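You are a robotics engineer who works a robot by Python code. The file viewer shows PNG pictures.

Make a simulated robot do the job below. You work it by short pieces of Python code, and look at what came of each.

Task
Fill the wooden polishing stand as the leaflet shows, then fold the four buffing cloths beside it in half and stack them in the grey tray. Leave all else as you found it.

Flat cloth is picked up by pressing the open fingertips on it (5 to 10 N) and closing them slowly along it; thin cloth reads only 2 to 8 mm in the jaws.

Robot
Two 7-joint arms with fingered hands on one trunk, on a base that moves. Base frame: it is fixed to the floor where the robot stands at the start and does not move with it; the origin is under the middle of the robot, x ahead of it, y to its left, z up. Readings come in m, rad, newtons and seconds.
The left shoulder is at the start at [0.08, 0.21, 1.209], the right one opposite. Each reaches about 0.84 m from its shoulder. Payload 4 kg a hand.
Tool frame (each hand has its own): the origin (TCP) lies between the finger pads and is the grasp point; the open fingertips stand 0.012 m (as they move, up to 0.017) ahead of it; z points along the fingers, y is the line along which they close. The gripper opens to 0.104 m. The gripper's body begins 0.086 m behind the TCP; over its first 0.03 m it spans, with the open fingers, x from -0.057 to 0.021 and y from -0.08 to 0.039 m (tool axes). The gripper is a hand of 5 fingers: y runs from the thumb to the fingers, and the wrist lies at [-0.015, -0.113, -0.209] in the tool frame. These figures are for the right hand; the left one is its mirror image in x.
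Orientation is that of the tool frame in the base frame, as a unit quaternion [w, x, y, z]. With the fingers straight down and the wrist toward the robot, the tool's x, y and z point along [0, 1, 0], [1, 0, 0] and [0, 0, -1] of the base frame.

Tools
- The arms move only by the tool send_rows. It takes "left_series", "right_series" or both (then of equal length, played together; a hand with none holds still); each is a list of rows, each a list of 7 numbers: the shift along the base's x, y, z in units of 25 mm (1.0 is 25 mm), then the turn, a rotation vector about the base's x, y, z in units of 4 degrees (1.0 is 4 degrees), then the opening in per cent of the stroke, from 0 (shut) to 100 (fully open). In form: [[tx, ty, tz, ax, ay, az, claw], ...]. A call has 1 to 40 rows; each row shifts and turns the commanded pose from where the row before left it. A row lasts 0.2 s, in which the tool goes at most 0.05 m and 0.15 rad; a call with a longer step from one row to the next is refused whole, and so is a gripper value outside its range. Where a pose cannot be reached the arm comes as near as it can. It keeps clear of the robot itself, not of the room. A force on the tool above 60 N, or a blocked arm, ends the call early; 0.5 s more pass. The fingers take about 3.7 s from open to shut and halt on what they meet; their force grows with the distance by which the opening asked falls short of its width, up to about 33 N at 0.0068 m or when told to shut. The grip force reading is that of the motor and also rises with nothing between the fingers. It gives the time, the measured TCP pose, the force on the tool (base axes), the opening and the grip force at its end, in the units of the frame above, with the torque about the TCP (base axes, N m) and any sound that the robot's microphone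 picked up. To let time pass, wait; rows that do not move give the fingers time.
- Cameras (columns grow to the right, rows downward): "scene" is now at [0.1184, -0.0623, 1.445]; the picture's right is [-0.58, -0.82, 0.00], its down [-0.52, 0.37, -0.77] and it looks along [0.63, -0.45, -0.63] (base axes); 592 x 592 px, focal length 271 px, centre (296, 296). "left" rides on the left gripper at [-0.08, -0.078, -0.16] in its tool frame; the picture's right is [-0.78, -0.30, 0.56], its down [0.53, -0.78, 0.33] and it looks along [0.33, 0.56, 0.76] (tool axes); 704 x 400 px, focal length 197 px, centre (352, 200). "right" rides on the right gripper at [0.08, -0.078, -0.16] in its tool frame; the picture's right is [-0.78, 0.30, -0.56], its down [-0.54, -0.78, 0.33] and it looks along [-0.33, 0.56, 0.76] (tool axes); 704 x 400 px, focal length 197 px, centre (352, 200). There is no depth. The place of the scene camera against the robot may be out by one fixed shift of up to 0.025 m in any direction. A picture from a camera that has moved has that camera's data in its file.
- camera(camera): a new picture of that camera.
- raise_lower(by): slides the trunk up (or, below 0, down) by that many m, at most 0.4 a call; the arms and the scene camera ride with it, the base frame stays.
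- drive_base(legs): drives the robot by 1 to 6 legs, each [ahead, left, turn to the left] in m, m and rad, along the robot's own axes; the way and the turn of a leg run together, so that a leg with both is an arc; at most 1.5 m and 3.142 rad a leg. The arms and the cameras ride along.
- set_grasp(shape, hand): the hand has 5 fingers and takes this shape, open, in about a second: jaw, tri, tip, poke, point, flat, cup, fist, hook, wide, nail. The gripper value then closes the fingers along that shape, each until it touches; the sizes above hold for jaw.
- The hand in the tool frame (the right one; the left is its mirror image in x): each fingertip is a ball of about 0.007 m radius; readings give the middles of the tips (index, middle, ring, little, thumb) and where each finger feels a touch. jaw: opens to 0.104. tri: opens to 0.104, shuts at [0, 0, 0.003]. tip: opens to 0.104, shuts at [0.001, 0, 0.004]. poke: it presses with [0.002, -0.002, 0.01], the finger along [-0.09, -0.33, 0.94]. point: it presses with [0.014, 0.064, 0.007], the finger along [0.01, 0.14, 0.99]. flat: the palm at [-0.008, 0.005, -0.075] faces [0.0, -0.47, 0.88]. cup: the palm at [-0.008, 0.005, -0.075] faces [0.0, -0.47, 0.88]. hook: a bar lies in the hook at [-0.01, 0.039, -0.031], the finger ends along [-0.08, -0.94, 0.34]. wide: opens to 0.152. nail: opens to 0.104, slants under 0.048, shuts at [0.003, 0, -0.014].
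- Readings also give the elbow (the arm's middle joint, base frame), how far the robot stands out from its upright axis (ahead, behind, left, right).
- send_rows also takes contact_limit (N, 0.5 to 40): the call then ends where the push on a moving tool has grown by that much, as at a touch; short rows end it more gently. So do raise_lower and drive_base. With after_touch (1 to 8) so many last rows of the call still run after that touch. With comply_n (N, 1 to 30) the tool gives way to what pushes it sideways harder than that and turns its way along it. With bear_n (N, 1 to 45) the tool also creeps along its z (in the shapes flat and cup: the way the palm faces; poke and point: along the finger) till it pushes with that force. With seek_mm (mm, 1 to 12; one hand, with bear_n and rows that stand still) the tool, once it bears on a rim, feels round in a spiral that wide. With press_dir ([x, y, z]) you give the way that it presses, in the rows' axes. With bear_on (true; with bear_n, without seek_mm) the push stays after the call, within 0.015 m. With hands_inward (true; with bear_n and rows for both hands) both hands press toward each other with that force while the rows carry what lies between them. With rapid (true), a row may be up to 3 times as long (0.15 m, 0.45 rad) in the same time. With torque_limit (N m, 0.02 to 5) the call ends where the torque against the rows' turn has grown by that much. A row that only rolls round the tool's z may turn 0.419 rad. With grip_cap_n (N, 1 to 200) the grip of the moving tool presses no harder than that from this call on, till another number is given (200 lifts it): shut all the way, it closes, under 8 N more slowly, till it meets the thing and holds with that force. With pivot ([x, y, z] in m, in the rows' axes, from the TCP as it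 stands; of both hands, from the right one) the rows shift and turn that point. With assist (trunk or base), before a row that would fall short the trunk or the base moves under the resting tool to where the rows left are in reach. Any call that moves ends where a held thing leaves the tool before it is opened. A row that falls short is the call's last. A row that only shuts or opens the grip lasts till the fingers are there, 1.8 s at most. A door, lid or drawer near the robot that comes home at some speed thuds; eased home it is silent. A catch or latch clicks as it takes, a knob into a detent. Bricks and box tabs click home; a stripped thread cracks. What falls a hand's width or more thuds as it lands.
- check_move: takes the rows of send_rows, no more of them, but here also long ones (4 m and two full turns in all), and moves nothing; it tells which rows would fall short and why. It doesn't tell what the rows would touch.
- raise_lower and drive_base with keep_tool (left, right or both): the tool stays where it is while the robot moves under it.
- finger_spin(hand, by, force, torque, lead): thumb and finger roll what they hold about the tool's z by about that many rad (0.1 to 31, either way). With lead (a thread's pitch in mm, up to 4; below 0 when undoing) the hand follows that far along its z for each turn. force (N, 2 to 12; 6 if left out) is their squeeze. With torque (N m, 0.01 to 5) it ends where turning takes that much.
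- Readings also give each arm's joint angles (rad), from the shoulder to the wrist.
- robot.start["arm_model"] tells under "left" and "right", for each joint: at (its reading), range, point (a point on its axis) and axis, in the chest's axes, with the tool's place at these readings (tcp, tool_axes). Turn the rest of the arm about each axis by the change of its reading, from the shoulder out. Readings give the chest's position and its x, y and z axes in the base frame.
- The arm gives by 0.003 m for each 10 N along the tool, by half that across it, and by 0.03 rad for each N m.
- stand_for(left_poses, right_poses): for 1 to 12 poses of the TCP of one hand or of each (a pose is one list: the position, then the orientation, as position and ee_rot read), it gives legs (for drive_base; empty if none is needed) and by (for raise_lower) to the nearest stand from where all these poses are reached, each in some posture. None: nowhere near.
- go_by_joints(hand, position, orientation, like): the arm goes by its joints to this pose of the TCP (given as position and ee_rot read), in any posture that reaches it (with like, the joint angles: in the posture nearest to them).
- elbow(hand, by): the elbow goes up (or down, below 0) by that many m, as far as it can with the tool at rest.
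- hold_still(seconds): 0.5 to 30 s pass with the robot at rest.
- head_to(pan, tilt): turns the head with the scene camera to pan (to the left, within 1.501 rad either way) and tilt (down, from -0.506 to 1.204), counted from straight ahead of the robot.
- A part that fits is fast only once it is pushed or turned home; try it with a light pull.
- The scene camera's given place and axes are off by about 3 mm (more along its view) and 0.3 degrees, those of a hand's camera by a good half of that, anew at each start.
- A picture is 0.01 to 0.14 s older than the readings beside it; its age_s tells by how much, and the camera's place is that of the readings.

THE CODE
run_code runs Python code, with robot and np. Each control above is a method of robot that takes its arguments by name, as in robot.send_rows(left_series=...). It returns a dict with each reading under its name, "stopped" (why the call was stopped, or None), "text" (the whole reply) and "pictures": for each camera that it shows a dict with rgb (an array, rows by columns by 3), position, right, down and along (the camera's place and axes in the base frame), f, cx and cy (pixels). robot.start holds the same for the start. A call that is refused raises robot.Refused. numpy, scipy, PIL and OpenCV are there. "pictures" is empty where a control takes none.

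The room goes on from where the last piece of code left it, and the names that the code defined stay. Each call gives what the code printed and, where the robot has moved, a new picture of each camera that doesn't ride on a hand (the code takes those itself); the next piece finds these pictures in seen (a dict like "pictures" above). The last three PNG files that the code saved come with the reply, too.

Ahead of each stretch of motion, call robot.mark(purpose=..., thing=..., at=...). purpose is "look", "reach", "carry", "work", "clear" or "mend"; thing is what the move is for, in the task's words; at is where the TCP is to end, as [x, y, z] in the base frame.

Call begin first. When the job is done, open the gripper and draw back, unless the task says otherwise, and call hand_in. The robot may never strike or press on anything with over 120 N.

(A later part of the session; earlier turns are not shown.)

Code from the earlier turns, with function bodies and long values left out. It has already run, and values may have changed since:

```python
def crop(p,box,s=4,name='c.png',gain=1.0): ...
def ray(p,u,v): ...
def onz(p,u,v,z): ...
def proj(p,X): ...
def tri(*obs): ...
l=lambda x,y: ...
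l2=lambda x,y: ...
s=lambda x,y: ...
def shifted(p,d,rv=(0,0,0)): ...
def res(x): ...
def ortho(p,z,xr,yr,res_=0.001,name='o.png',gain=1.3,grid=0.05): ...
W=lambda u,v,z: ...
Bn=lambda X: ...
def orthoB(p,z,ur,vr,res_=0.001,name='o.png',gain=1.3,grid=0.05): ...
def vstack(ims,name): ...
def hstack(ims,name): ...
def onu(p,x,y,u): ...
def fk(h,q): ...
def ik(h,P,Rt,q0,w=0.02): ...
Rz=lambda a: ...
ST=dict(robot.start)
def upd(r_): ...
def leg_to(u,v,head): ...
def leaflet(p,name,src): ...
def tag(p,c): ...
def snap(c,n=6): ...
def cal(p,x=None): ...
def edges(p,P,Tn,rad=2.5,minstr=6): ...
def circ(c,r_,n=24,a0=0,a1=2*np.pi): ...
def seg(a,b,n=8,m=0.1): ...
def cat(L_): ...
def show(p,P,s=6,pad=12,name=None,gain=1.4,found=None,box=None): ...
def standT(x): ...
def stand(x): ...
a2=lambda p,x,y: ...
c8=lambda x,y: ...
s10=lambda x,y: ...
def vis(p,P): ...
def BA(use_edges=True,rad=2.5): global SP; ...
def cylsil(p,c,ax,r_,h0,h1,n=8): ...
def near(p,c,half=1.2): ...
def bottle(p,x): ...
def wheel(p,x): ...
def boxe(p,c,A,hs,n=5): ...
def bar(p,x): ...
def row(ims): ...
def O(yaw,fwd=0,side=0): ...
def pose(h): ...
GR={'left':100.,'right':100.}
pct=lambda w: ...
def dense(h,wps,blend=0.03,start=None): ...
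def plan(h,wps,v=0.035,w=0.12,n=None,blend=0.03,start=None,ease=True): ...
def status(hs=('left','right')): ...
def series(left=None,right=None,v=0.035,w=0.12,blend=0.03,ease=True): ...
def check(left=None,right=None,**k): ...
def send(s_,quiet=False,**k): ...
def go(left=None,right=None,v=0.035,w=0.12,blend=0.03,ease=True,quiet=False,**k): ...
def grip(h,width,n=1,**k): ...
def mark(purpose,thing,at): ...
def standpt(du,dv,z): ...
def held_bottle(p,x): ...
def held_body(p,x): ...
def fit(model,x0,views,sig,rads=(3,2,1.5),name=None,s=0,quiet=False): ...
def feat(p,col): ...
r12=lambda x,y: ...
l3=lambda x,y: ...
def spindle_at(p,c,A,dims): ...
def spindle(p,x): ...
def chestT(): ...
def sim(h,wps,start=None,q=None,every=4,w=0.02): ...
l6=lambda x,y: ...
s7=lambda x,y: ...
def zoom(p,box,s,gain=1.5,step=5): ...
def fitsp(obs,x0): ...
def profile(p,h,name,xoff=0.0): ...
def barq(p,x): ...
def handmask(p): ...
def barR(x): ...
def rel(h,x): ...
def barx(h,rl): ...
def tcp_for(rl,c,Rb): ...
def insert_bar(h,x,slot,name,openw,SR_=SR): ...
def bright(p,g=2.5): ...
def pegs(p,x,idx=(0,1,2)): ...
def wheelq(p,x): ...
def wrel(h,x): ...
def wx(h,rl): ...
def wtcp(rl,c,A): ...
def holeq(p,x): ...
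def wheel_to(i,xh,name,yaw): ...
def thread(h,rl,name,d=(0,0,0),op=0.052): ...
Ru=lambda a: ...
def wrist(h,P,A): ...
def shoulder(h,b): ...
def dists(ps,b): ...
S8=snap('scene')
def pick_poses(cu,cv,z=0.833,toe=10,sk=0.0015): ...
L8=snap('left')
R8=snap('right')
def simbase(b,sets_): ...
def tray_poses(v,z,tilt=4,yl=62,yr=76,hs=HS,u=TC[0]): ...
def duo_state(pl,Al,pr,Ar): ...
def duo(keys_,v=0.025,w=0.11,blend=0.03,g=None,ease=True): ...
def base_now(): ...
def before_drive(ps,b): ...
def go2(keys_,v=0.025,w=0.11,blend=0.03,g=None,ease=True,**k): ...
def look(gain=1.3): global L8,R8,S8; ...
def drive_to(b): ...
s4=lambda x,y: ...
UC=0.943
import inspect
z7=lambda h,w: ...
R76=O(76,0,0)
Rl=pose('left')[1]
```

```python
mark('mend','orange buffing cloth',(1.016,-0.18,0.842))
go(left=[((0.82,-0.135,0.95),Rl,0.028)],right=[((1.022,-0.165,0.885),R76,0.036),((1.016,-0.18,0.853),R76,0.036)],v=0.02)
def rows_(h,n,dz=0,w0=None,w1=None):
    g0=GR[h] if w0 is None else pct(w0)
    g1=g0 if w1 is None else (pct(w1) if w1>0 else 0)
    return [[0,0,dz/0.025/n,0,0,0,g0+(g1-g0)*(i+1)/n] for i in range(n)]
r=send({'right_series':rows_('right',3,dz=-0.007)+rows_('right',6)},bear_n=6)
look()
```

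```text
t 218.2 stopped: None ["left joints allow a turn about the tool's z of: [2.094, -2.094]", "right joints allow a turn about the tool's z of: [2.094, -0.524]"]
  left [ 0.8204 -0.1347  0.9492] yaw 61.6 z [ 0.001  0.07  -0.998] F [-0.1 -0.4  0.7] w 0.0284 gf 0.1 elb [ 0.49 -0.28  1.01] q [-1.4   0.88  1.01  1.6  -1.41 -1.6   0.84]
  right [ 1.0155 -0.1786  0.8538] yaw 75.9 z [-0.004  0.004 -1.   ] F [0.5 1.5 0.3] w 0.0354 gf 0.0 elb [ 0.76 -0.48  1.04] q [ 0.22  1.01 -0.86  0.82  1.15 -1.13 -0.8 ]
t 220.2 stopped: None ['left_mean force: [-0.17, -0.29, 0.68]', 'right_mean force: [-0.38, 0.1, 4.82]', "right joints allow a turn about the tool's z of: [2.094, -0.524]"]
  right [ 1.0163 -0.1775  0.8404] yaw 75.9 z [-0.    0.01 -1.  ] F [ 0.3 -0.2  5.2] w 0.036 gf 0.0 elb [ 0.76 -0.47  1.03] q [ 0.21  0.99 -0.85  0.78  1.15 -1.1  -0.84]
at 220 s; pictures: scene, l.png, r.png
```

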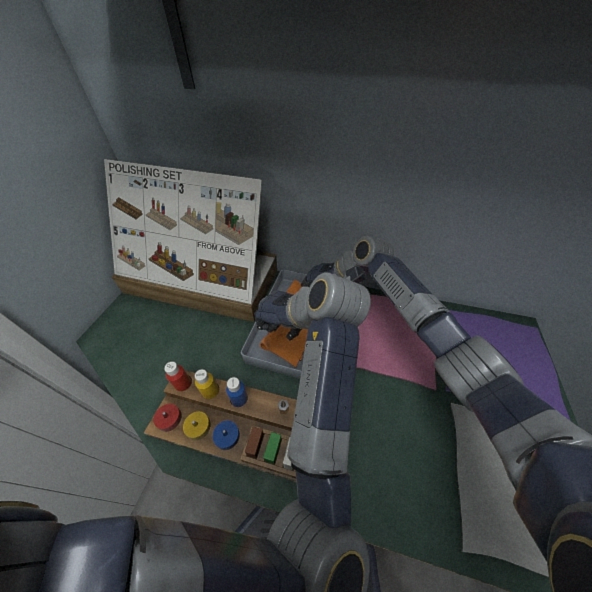

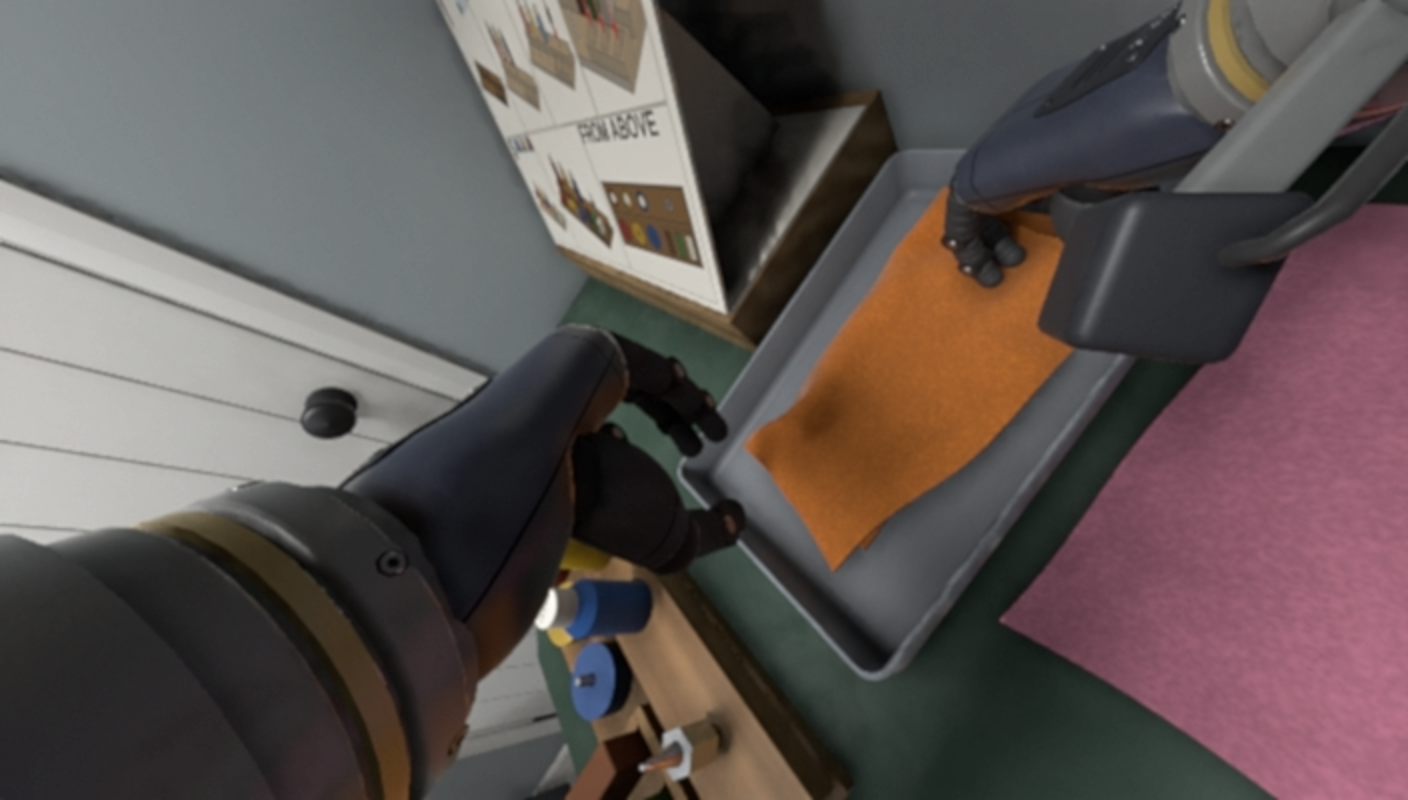

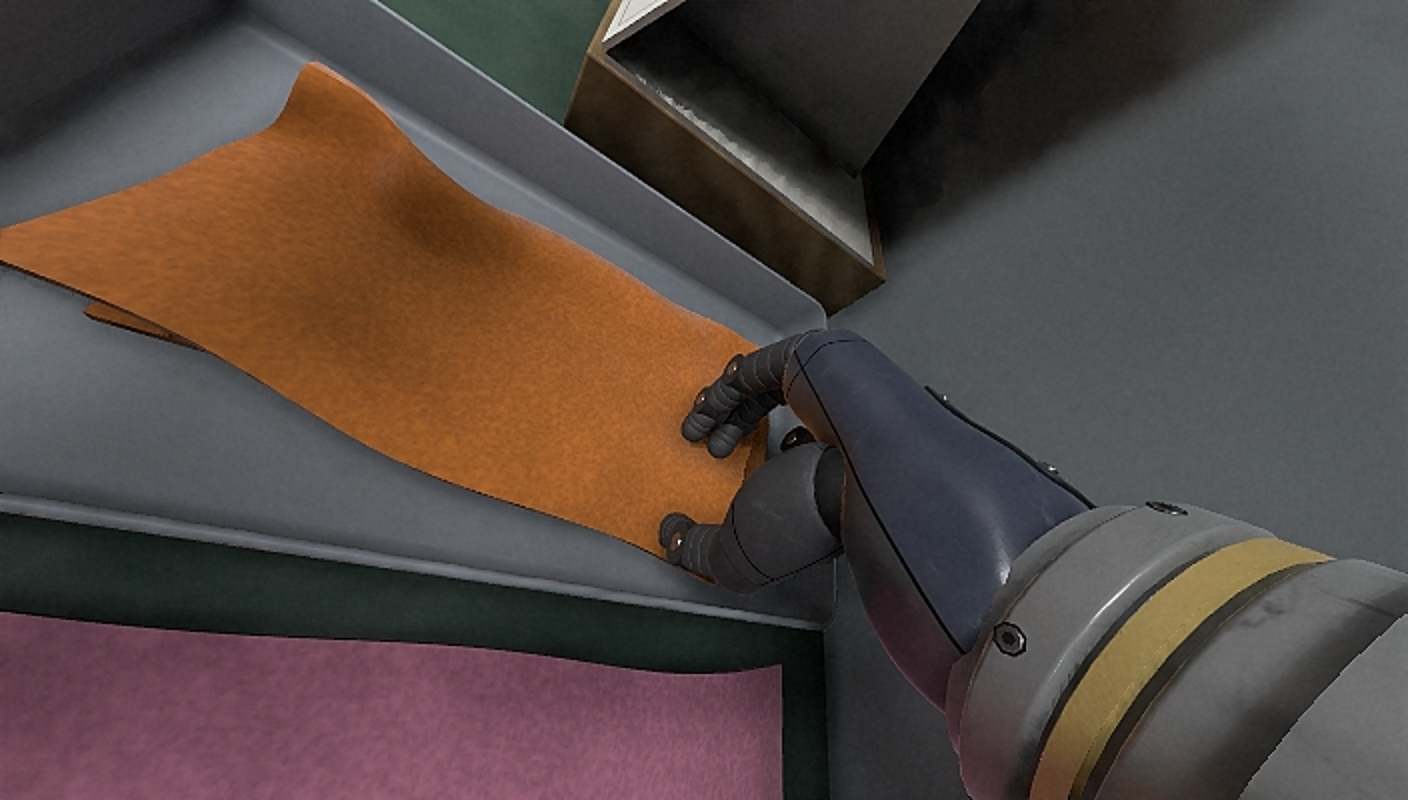

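```python
r=send({'right_series':rows_('right',8,w1=0)+[[0,0,0,0,0,0,0]]*2},bear_n=6)
GR['right']=0
print(ST['right_touch'] if 'right_touch' in r else None)
look()
```

```text
t 224.3 stopped: None ['left_mean force: [-0.04, -0.35, 0.4]', 'right_mean force: [-1.03, 0.57, 5.66]', "right joints allow a turn about the tool's z of: [2.094, -0.524]"]
  right [ 1.0158 -0.1771  0.8386] yaw 75.9 z [-0.002  0.008 -1.   ] F [-0.8  0.5  4.4] w 0.0041 gf 25.4 elb [ 0.76 -0.47  1.03] q [ 0.21  0.99 -0.85  0.77  1.15 -1.09 -0.84]
None
at 224 s; pictures: scene, l.png, r.png
```

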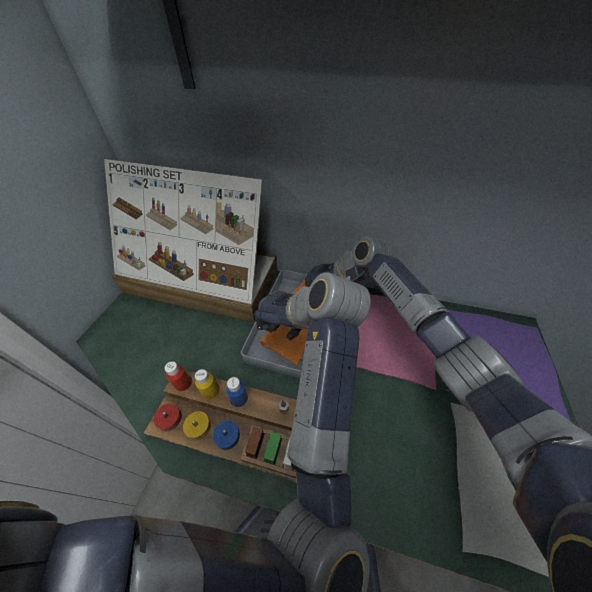

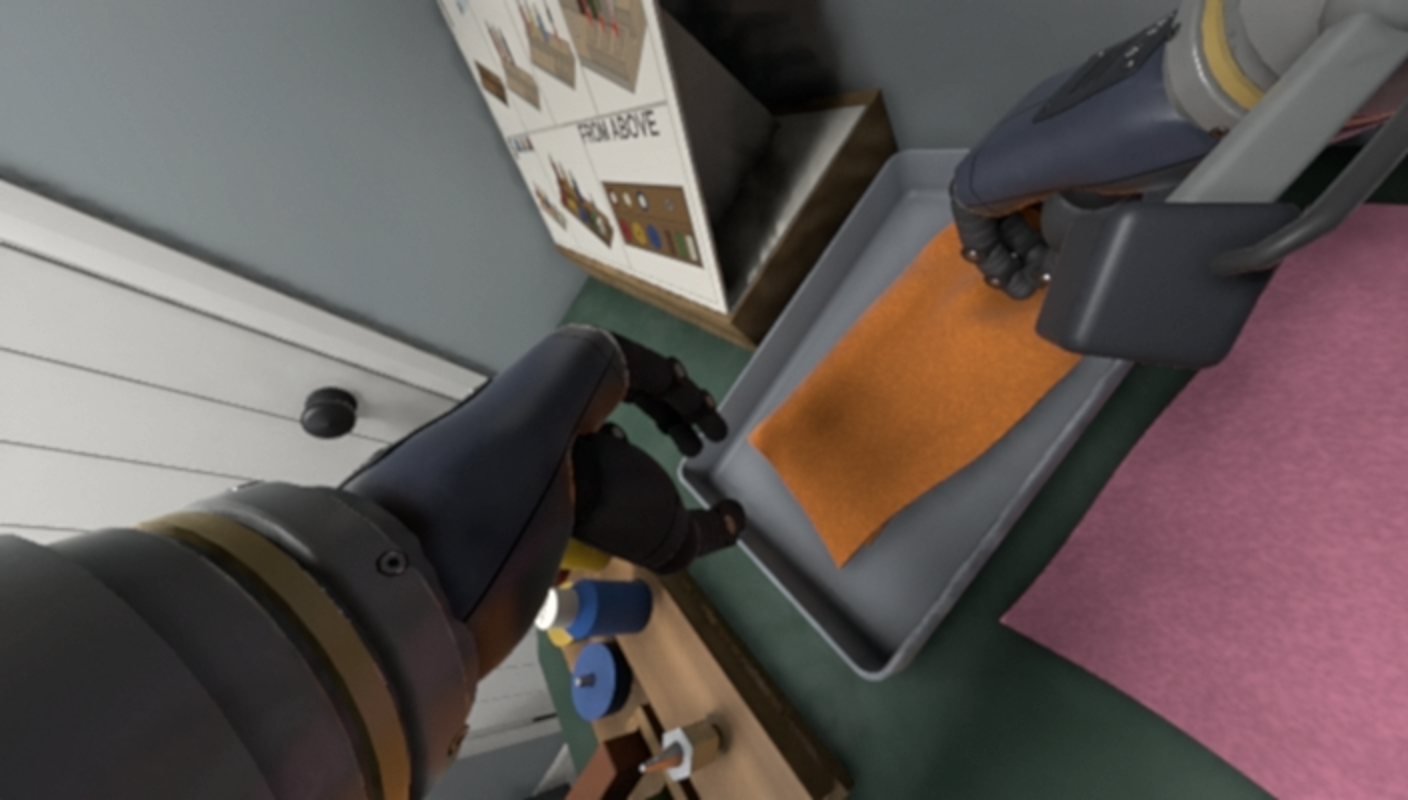

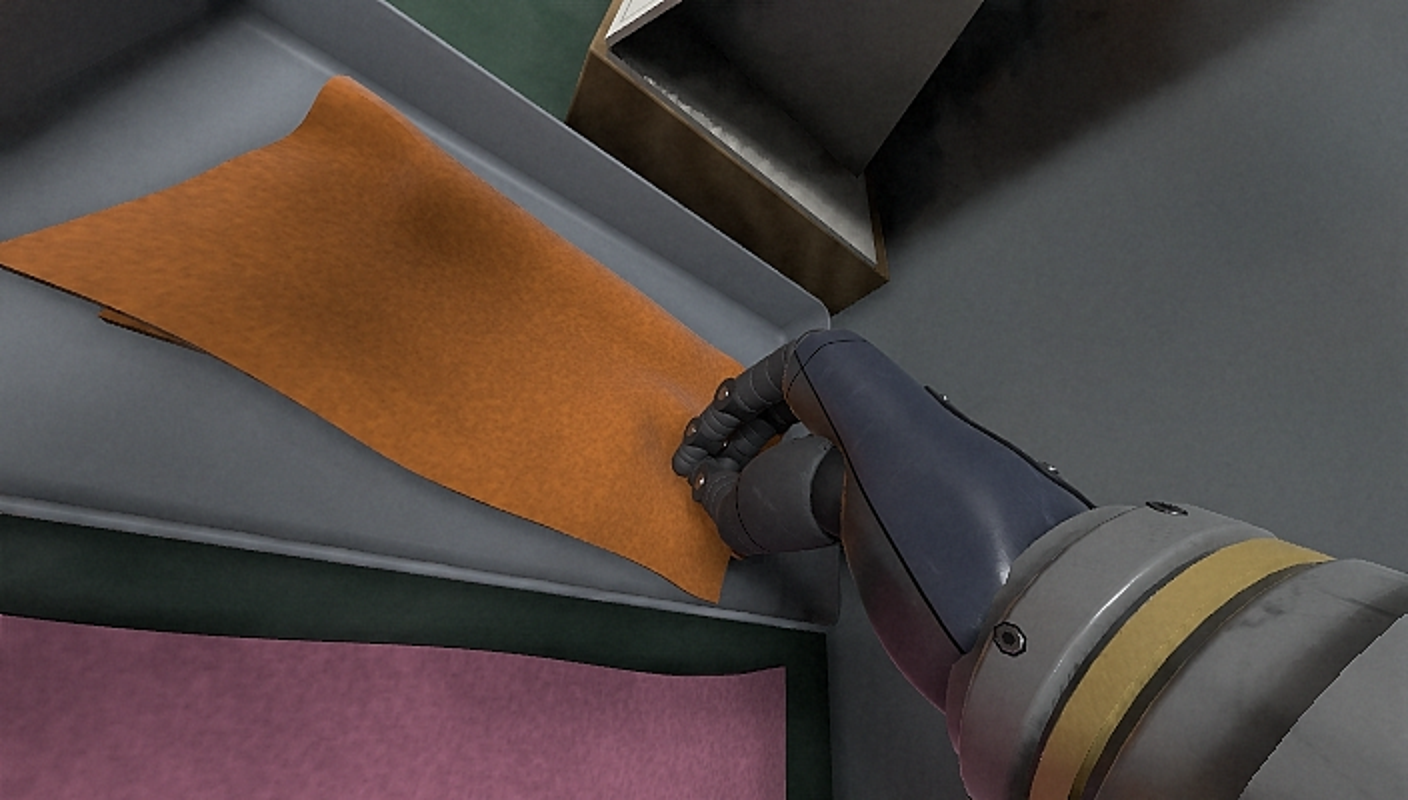

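```python
crop(R8,(300,170,420,320),7,'c.png',gain=1.8)
crop(L8,(460,90,560,190),8,'c2.png',gain=1.8)
orthoB(cal(R8),0.832,(0.76,1.11),(-0.27,-0.02),0.0004,'o1.png',grid=0.02)
print(r['text'][:1500])
```

```text
t: 224.3
left_position: [0.7426, -0.3725, 0.9495]
left_ee_rot: [-0.003, 0.388, 0.921, 0.035]
left_wrist_force: [-0.1, -0.6, 0.4]
left_mean force: [-0.04, -0.35, 0.4]
left_moment: [0.13, 0.05, 0.17]
left_gripper_width: 0.0284
left_gripper_force: 0.1
left_shape: tri
left_fingertips: [[-0.0087, 0.021, 0.004], [0.0073, 0.0225, 0.0037], [0.0247, -0.0076, -0.0545], [0.036, -0.0089, -0.0617], [-0.0001, -0.0225, 0.0034]]
left_joint angles: [-1.4, 0.881, 1.009, 1.602, -1.405, -1.6, 0.843]
left_elbow: [0.384, -0.408, 1.01]
right_position: [0.9172, -0.4712, 0.8386]
right_ee_rot: [-0.001, 0.271, 0.963, 0.004]
right_wrist_force: [-0.6, 0.7, 4.4]
right_mean force: [-1.03, 0.57, 5.66]
right_moment: [-0.03, -0.17, 0.18]
right_gripper_width: 0.0041
right_gripper_force: 25.4
right_shape: tri
right_fingertips: [[0.0069, 0.0046, 0.0018], [-0.0105, 0.0045, 0.0006], [-0.025, -0.0044, -0.0663], [-0.0368, -0.0055, -0.0708], [-0.0001, 0.0033, -0.0019]]
right_joint angles: [0.208, 0.993, -0.85, 0.771, 1.152, -1.093, -0.841]
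right_elbow: [0.586, -0.677, 1.034]
right joints allow a turn about the tool's z of: [2.094, -0.524]
trunk travel left (down, up): [-0.585, 0.255]
robot x, y, heading: [0.2798, -0.3861, -0.041]
stands out: [0.7, 0.27, 0.29, 0.35]
chest position: [0.2847, -0.39, 1.2093]
chest axes: [[0.999, -0.044, -0.0016], [0.0441, 0.999, 0.0007], [0.0016, -0.0008, 1.0]]
head pan, tilt: [-0.002, 0.848]
at 224 s; pictures: c.png, c2.png, o1.png
```

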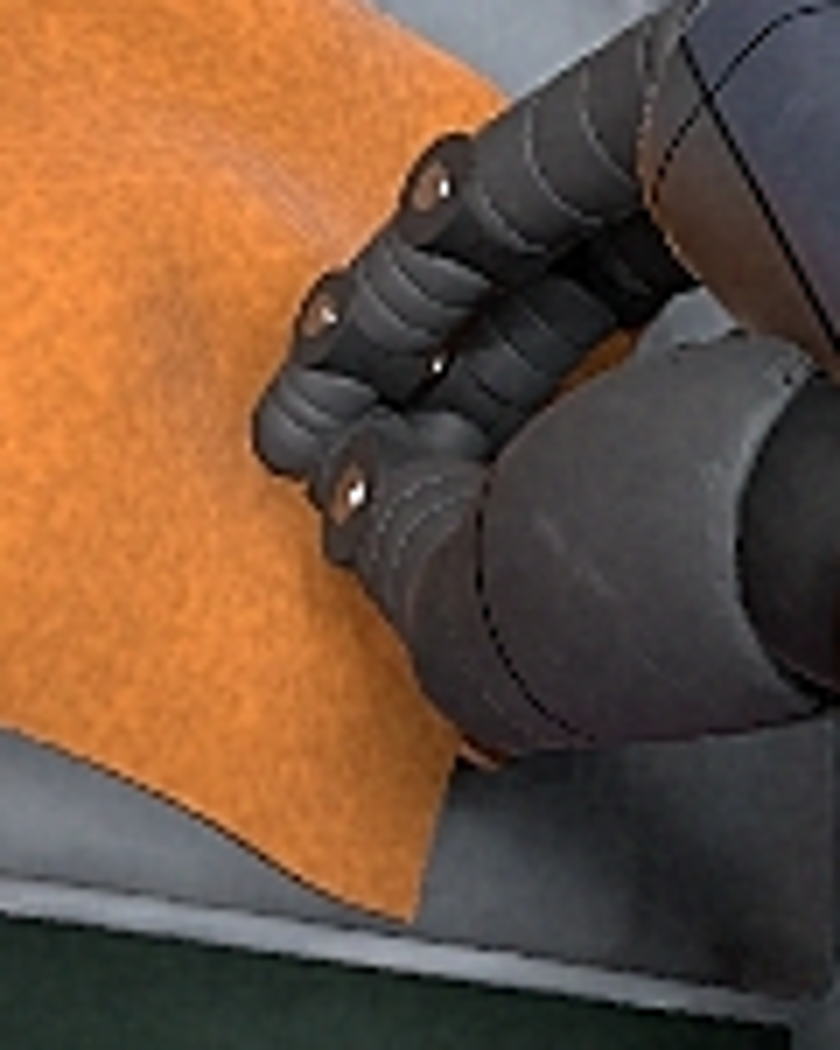

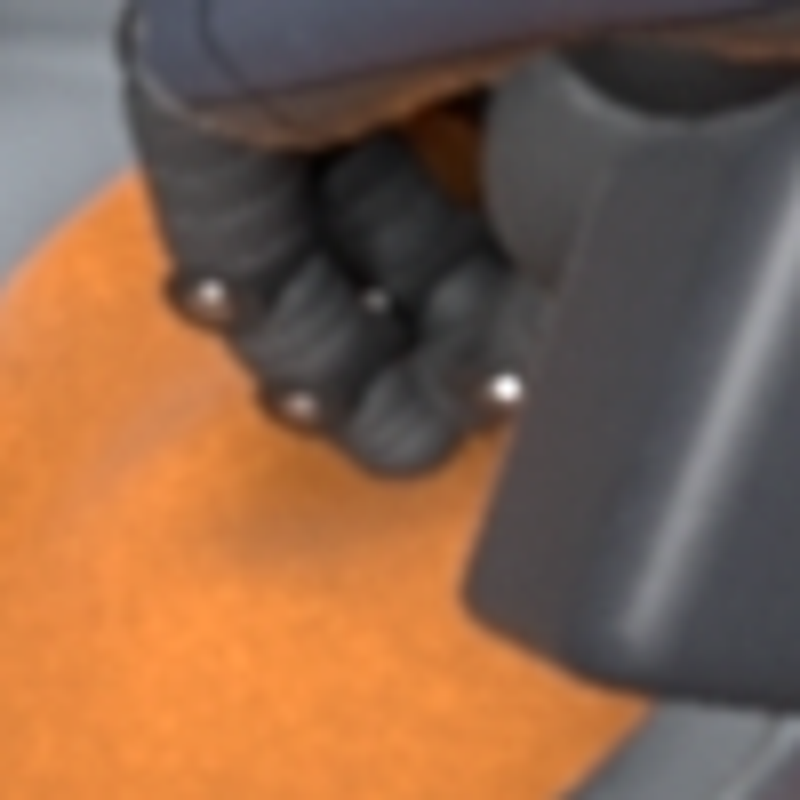

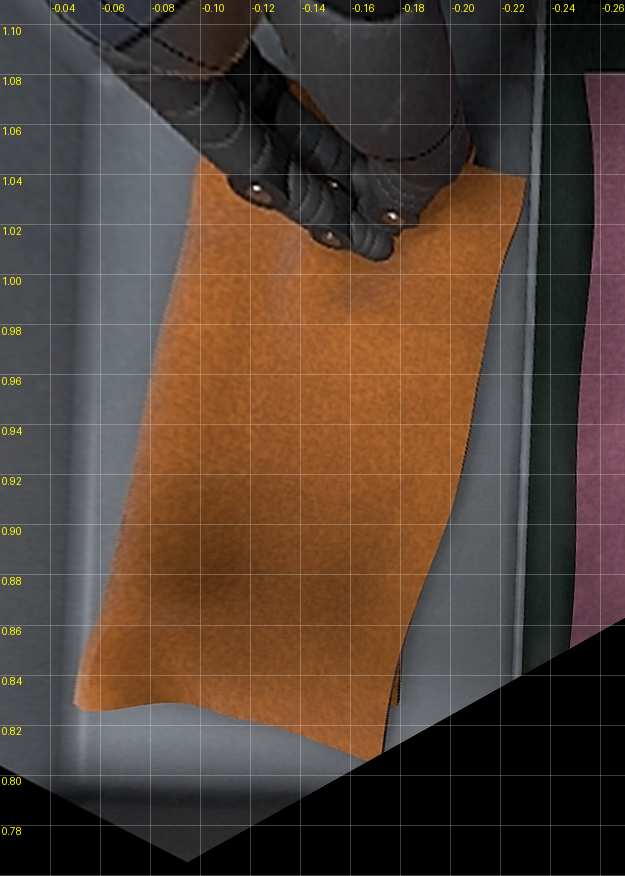

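```python
mark('mend','orange buffing cloth',(1.03,-0.15,0.91))
go(right=[((1.016,-0.177,0.86),R76,0.0),((1.03,-0.15,0.91),R76,0.03)],v=0.02)
look()
orthoB(cal(R8),0.832,(0.76,1.11),(-0.27,-0.02),0.0004,'o1.png',grid=0.02)
```

```text
t 226.3 stopped: None ["right joints allow a turn about the tool's z of: [1.745, -0.349]"]
  right [ 1.0305 -0.151   0.9073] yaw 75.9 z [-0.002 -0.002 -1.   ] F [-1.  -0.7 -3. ] w 0.0282 gf 0.0 elb [ 0.78 -0.45  1.07] q [ 0.13  1.14 -0.81  0.73  1.15 -1.19 -0.75]
at 226 s; pictures: scene, l.png, r.png, o1.png
```

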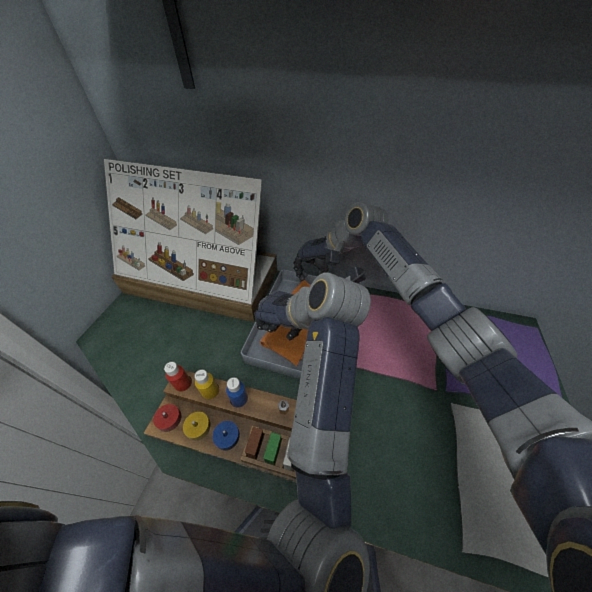

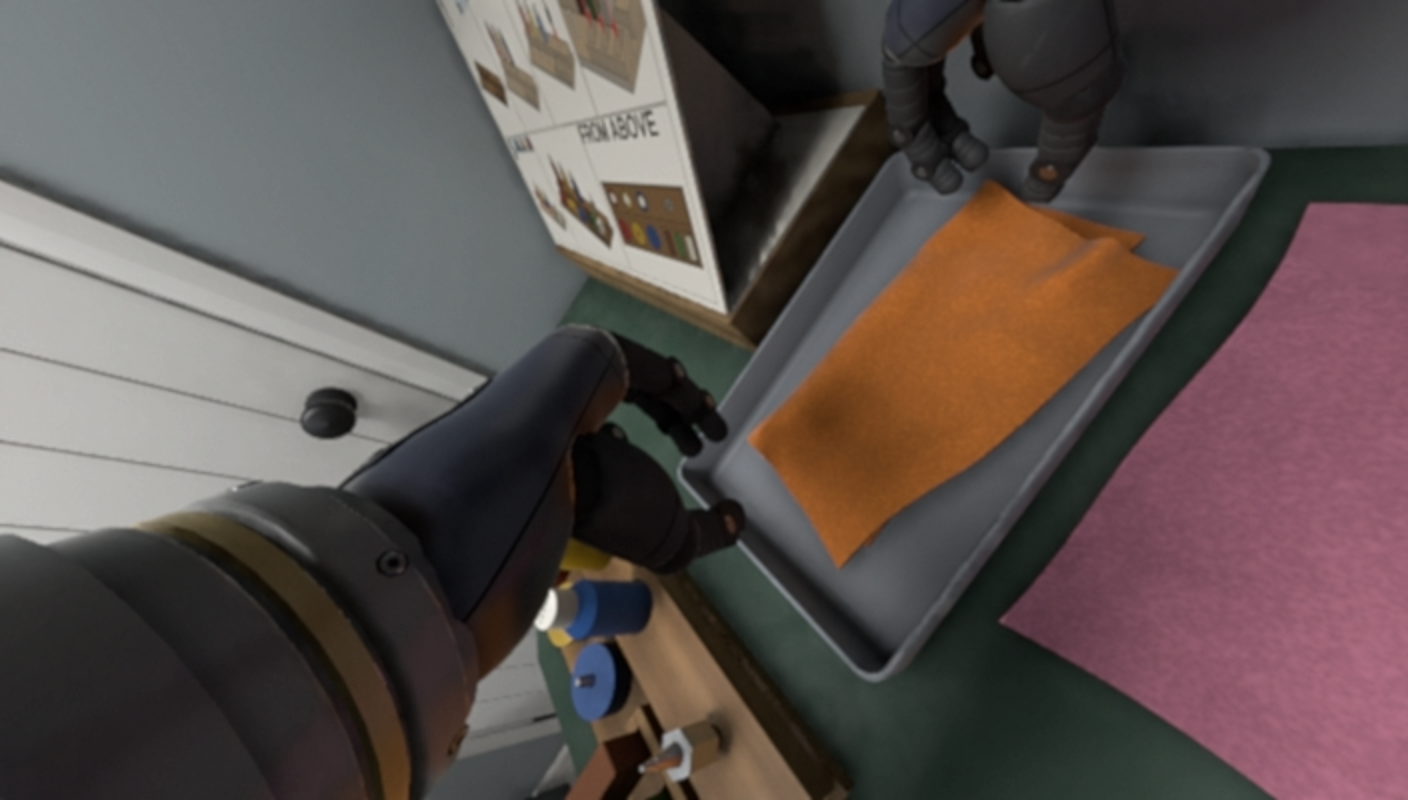

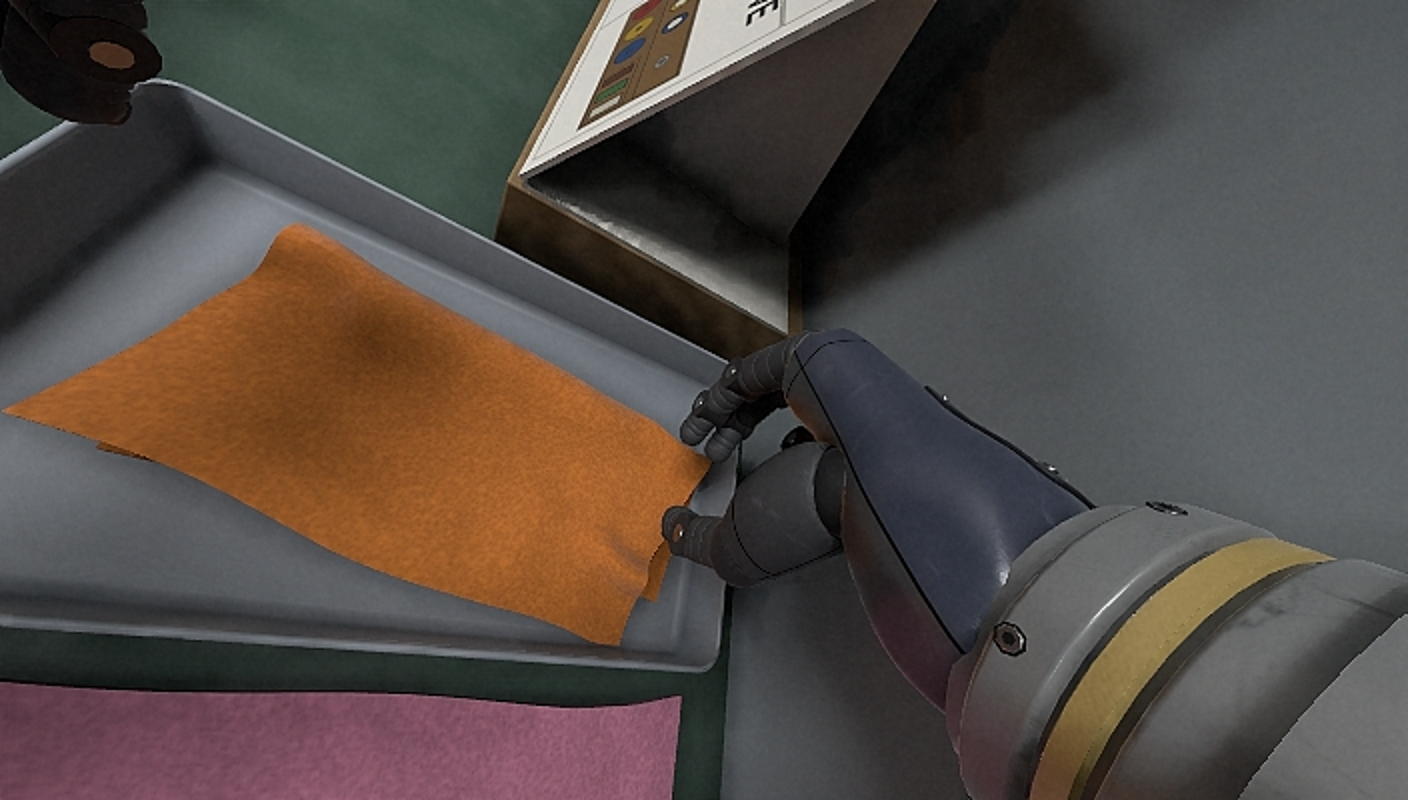

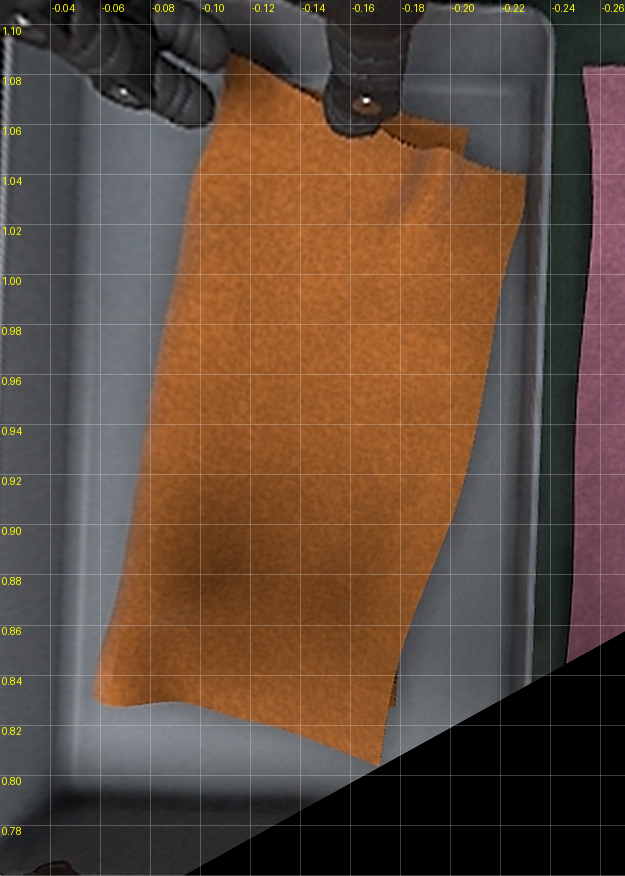

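```python
pp=pick_poses(0.963,-0.380,0.845)
for h in pp: print(h,pp[h][0],np.degrees(np.arctan2(pp[h][1][1,1],pp[h][1][0,1])))
import dis
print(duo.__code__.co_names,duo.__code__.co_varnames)
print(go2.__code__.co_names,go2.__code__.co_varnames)
S=snap('scene',1) if False else S8
orthoB(cal(L8),0.825,(0.78,1.14),(-0.55,-0.2),0.0005,'o1.png',grid=0.02)
orthoB(cal(S8),0.825,(0.5,1.14),(-0.82,-0.2),0.0008,'o2.png',grid=0.05)
x=duo([tray_poses(-0.27,0.95,u=UC),pick_poses(0.963,-0.380,0.89),pp],g=0.04)
print(type(x), {k:len(v) for k,v in x.items()} if isinstance(x,dict) else len(x))
```

```text
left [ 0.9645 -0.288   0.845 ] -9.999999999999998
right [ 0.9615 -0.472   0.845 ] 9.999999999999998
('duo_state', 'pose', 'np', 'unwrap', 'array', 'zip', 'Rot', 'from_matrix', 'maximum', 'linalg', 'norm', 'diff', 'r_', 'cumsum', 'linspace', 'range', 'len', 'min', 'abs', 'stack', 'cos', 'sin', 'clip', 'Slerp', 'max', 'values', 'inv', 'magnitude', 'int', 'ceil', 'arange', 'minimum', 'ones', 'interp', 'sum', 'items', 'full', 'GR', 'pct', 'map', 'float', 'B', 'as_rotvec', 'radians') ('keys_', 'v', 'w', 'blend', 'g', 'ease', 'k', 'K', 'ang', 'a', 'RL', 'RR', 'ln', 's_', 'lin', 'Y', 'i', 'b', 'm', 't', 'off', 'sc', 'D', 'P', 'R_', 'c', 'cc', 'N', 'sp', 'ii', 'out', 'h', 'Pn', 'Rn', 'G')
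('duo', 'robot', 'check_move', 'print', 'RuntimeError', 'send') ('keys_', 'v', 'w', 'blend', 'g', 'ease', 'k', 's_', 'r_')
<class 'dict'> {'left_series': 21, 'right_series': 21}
at 226 s; pictures: o1.png, o2.png
```

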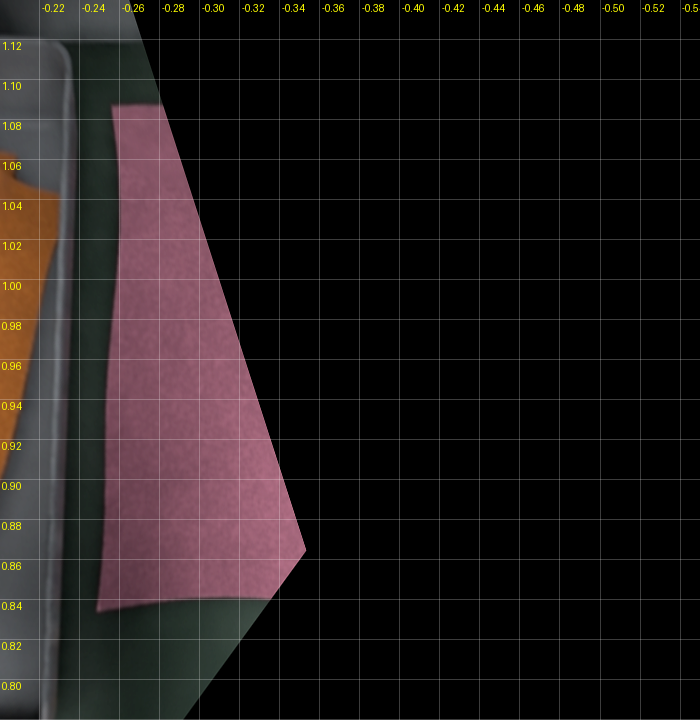

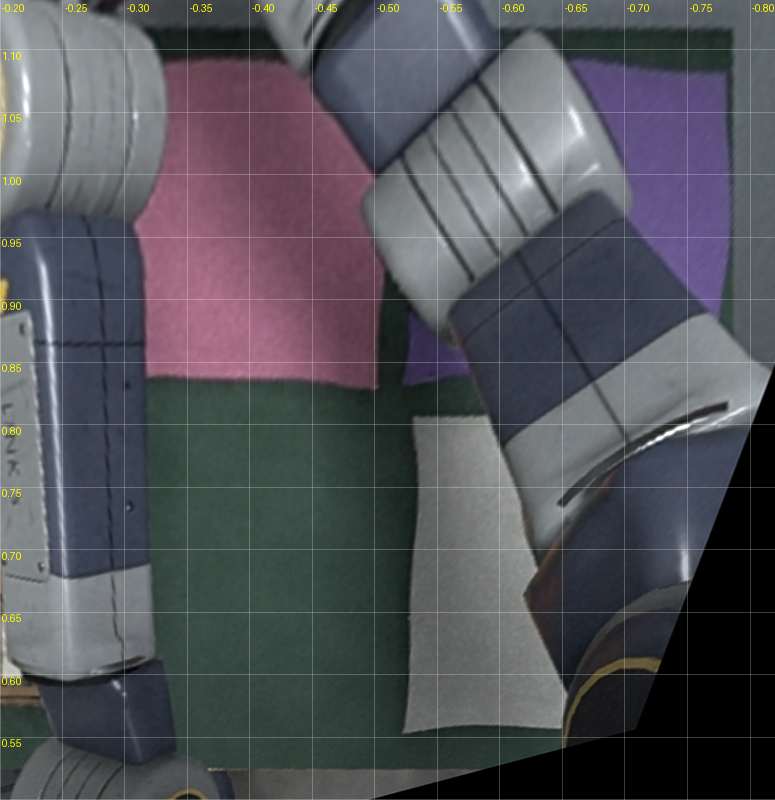

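```python
mark('reach','pink buffing cloth',(0.963,-0.380,0.834))
go2([pick_poses(0.963,-0.380,0.895)],g=0.04,v=0.03,w=0.12)
look()
orthoB(cal(L8),0.825,(0.80,1.12),(-0.54,-0.22),0.0005,'o1.png',grid=0.02)
orthoB(cal(R8),0.825,(0.80,1.12),(-0.54,-0.22),0.0005,'o2.png',grid=0.02)
from PIL import Image
a=[np.array(Image.open(n).convert('RGB')) for n in ('o1.png','o2.png')]
Image.fromarray(np.hstack(a)).save('o3.png')
a=[np.array(Image.open(n).convert('RGB')) for n in ('l.png','r.png')]
Image.fromarray(a[0]).save('l.png');Image.fromarray(a[1]).save('r.png')
```

```text
t 229.6 stopped: None ["left joints allow a turn about the tool's z of: [1.396, -1.222]", "right joints allow a turn about the tool's z of: [1.396, -3.142]"]
  left [ 0.9648 -0.2884  0.8954] yaw -9.9 z [-0.003 -0.    -1.   ] F [ 0.5 -2.   0.7] w 0.0389 gf 0.1 elb [ 0.56 -0.26  1.04] q [-1.1   1.    0.93  1.08 -0.66 -1.12 -0.15]
  right [ 0.9613 -0.4726  0.8949] yaw 10.3 z [-0.001 -0.006 -1.   ] F [ 0.7  0.6 -0.8] w 0.0381 gf 0.1 elb [ 0.61 -0.58  0.95] q [ 1.04  0.54 -0.88  1.76  0.41 -1.43  0.08]
at 230 s; pictures: scene, o3.png, l.png, r.png
```

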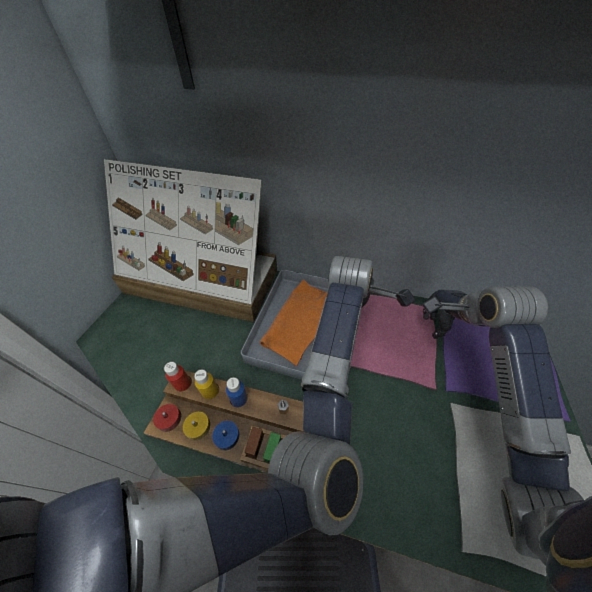

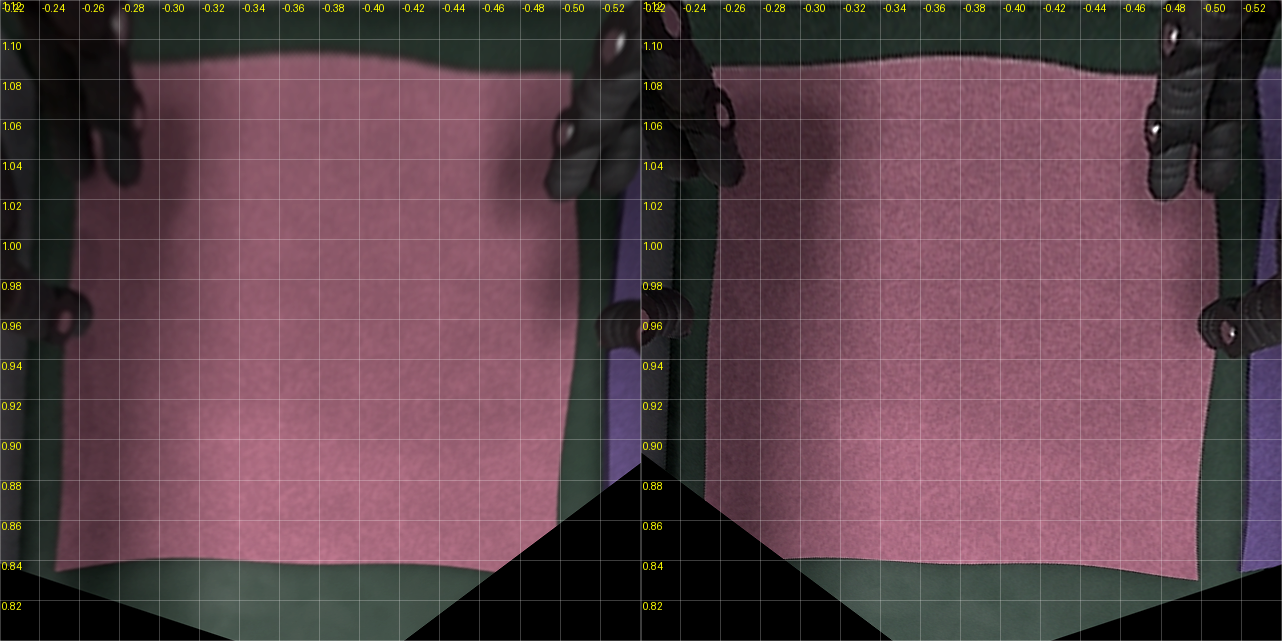

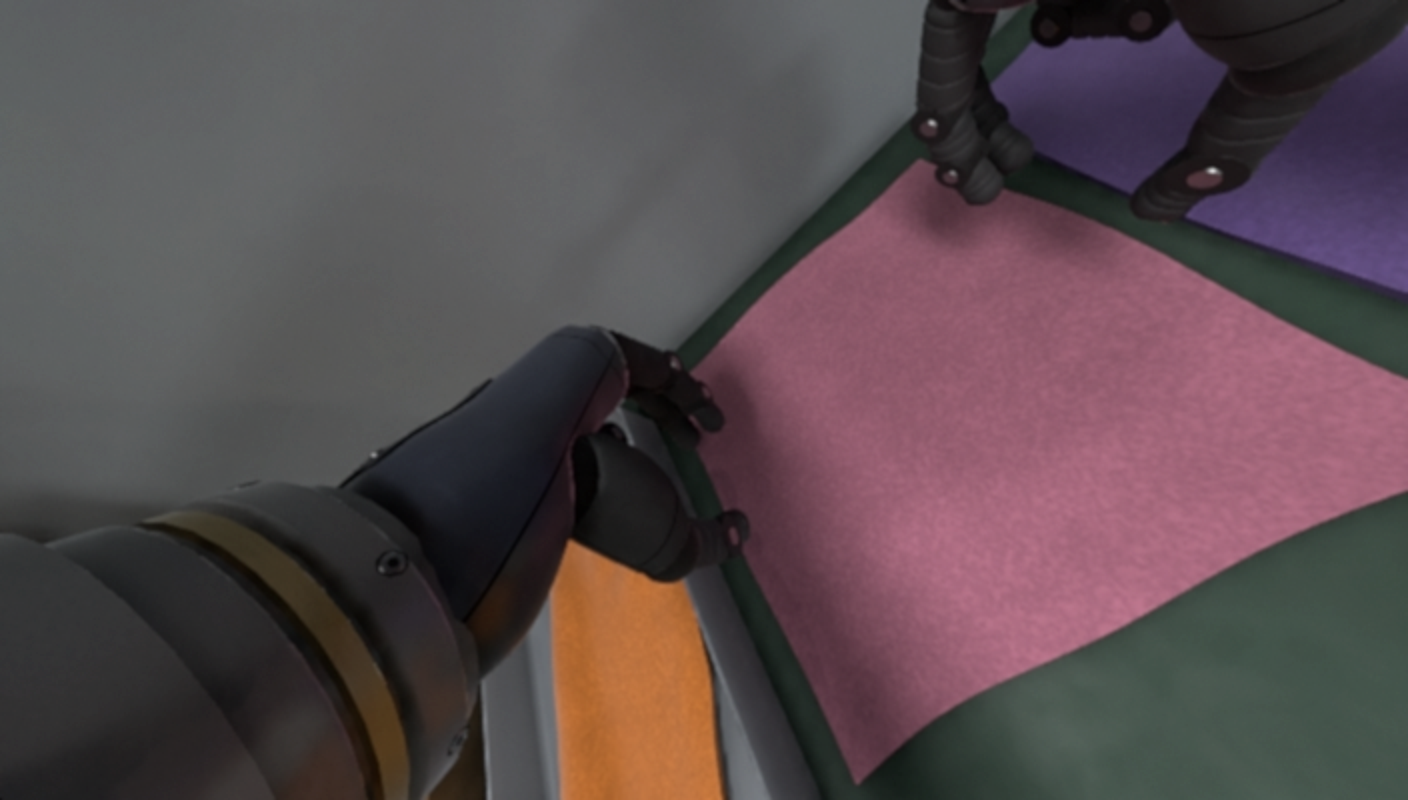

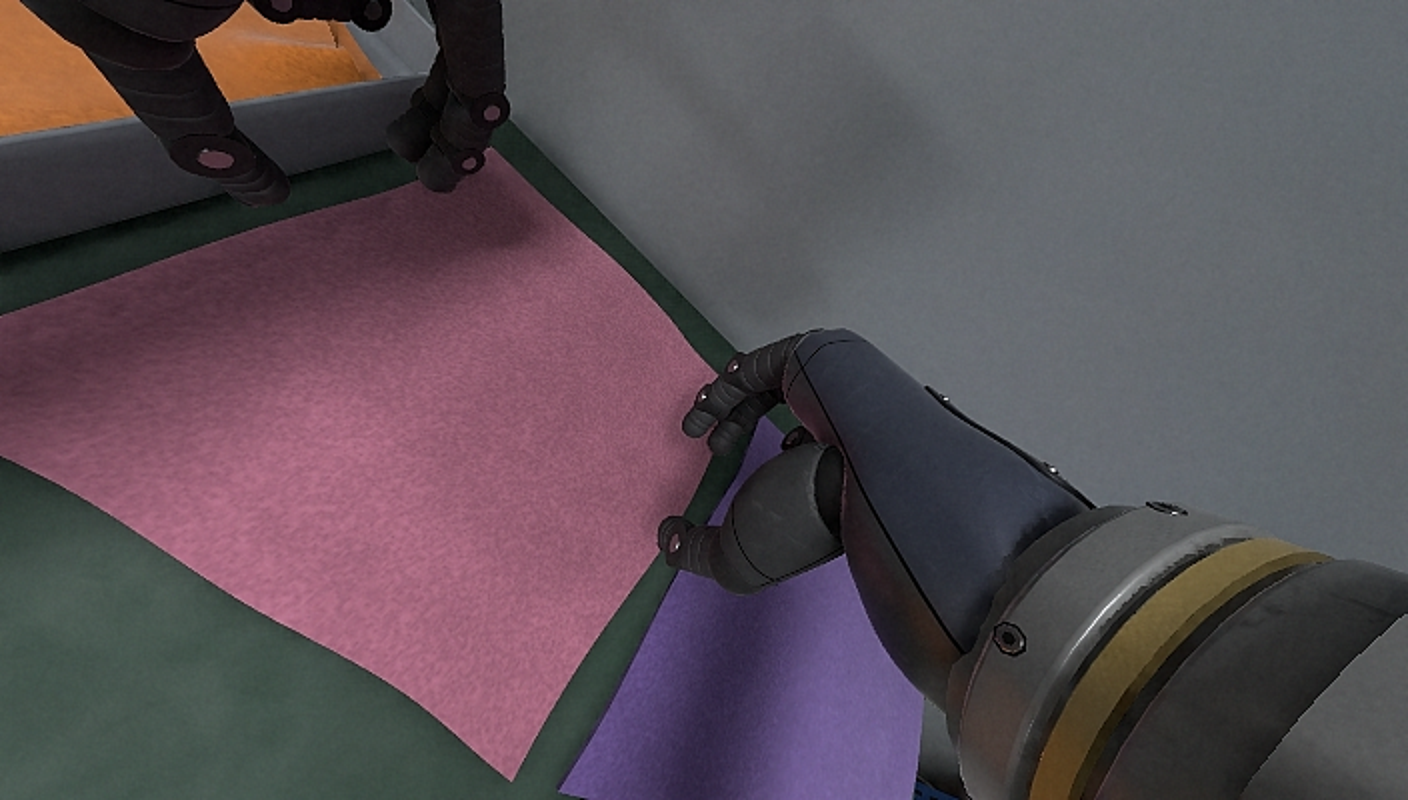

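```python
def both(n,dz=0,w1=None): return {h+'_series':rows_(h,n,dz=dz,w1=w1) for h in ('left','right')}
def cat(*ss): return {k:sum((s[k] for s in ss),[]) for k in ss[0]}
def press(cu,cv,sk,g=0.04,F=7):
    go2([pick_poses(cu,cv,0.842,sk=sk)],g=g,v=0.02)
    return send(cat(both(2,dz=-0.006),both(8)),bear_n=F)
r=press(0.958,-0.381,0.0025)
print(ST['left_fingertips'],ST['right_fingertips'])
L0,R0=snap('left',1),snap('right',1)
```

```text
t 231.0 stopped: None ["left joints allow a turn about the tool's z of: [1.396, -1.222]", "right joints allow a turn about the tool's z of: [1.571, -3.142]"]
  left [ 0.9604 -0.2889  0.8411] yaw -9.9 z [ 0.005 -0.004 -1.   ] F [ 0.3 -1.1  2.3] w 0.0389 gf 0.1 elb [ 0.55 -0.24  1.01] q [-1.1   0.9   0.95  1.03 -0.61 -0.99 -0.12]
  right [ 0.9555 -0.4727  0.8417] yaw 10.0 z [-0.001  0.003 -1.   ] F [ 0.5 -1.1 -0.6] w 0.0381 gf 0.0 elb [ 0.57 -0.56  0.93] q [ 1.11  0.4  -0.94  1.7   0.35 -1.28  0.  ]
t 233.5 stopped: None ['left_mean force: [0.13, -1.39, 5.15]', 'right_mean force: [-1.47, 0.15, 7.43]', "left joints allow a turn about the tool's z of: [1.396, -1.222]", "right joints allow a turn about the tool's z of: [1.745, -3.142]"]
  left [ 0.9612 -0.2892  0.8333] yaw -9.8 z [ 0.012 -0.008 -1.   ] F [ 2.1 -1.6  5.2] w 0.033 gf 2.3 elb [ 0.55 -0.24  1.01] q [-1.09  0.89  0.95  1.   -0.61 -0.96 -0.11]
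  right [ 0.9554 -0.4725  0.8343] yaw 10.1 z [ 0.005  0.004 -1.   ] F [-1.5 -0.8  8.3] w 0.0389 gf 0.0 elb [ 0.57 -0.56  0.93] q [ 1.12  0.39 -0.94  1.69  0.34 -1.25 -0.02]
[[-0.0077, 0.0253, 0.0043], [0.0088, 0.0221, 0.0029], [0.0249, -0.0068, -0.0609], [0.036, -0.0073, -0.0672], [-0.0002, -0.018, 0.0032]] [[0.0079, 0.0278, 0.0036], [-0.0087, 0.0268, 0.0041], [-0.0248, -0.0064, -0.0561], [-0.0364, -0.0079, -0.0619], [-0.0001, -0.0283, 0.0023]]
at 233 s; pictures: scene
```

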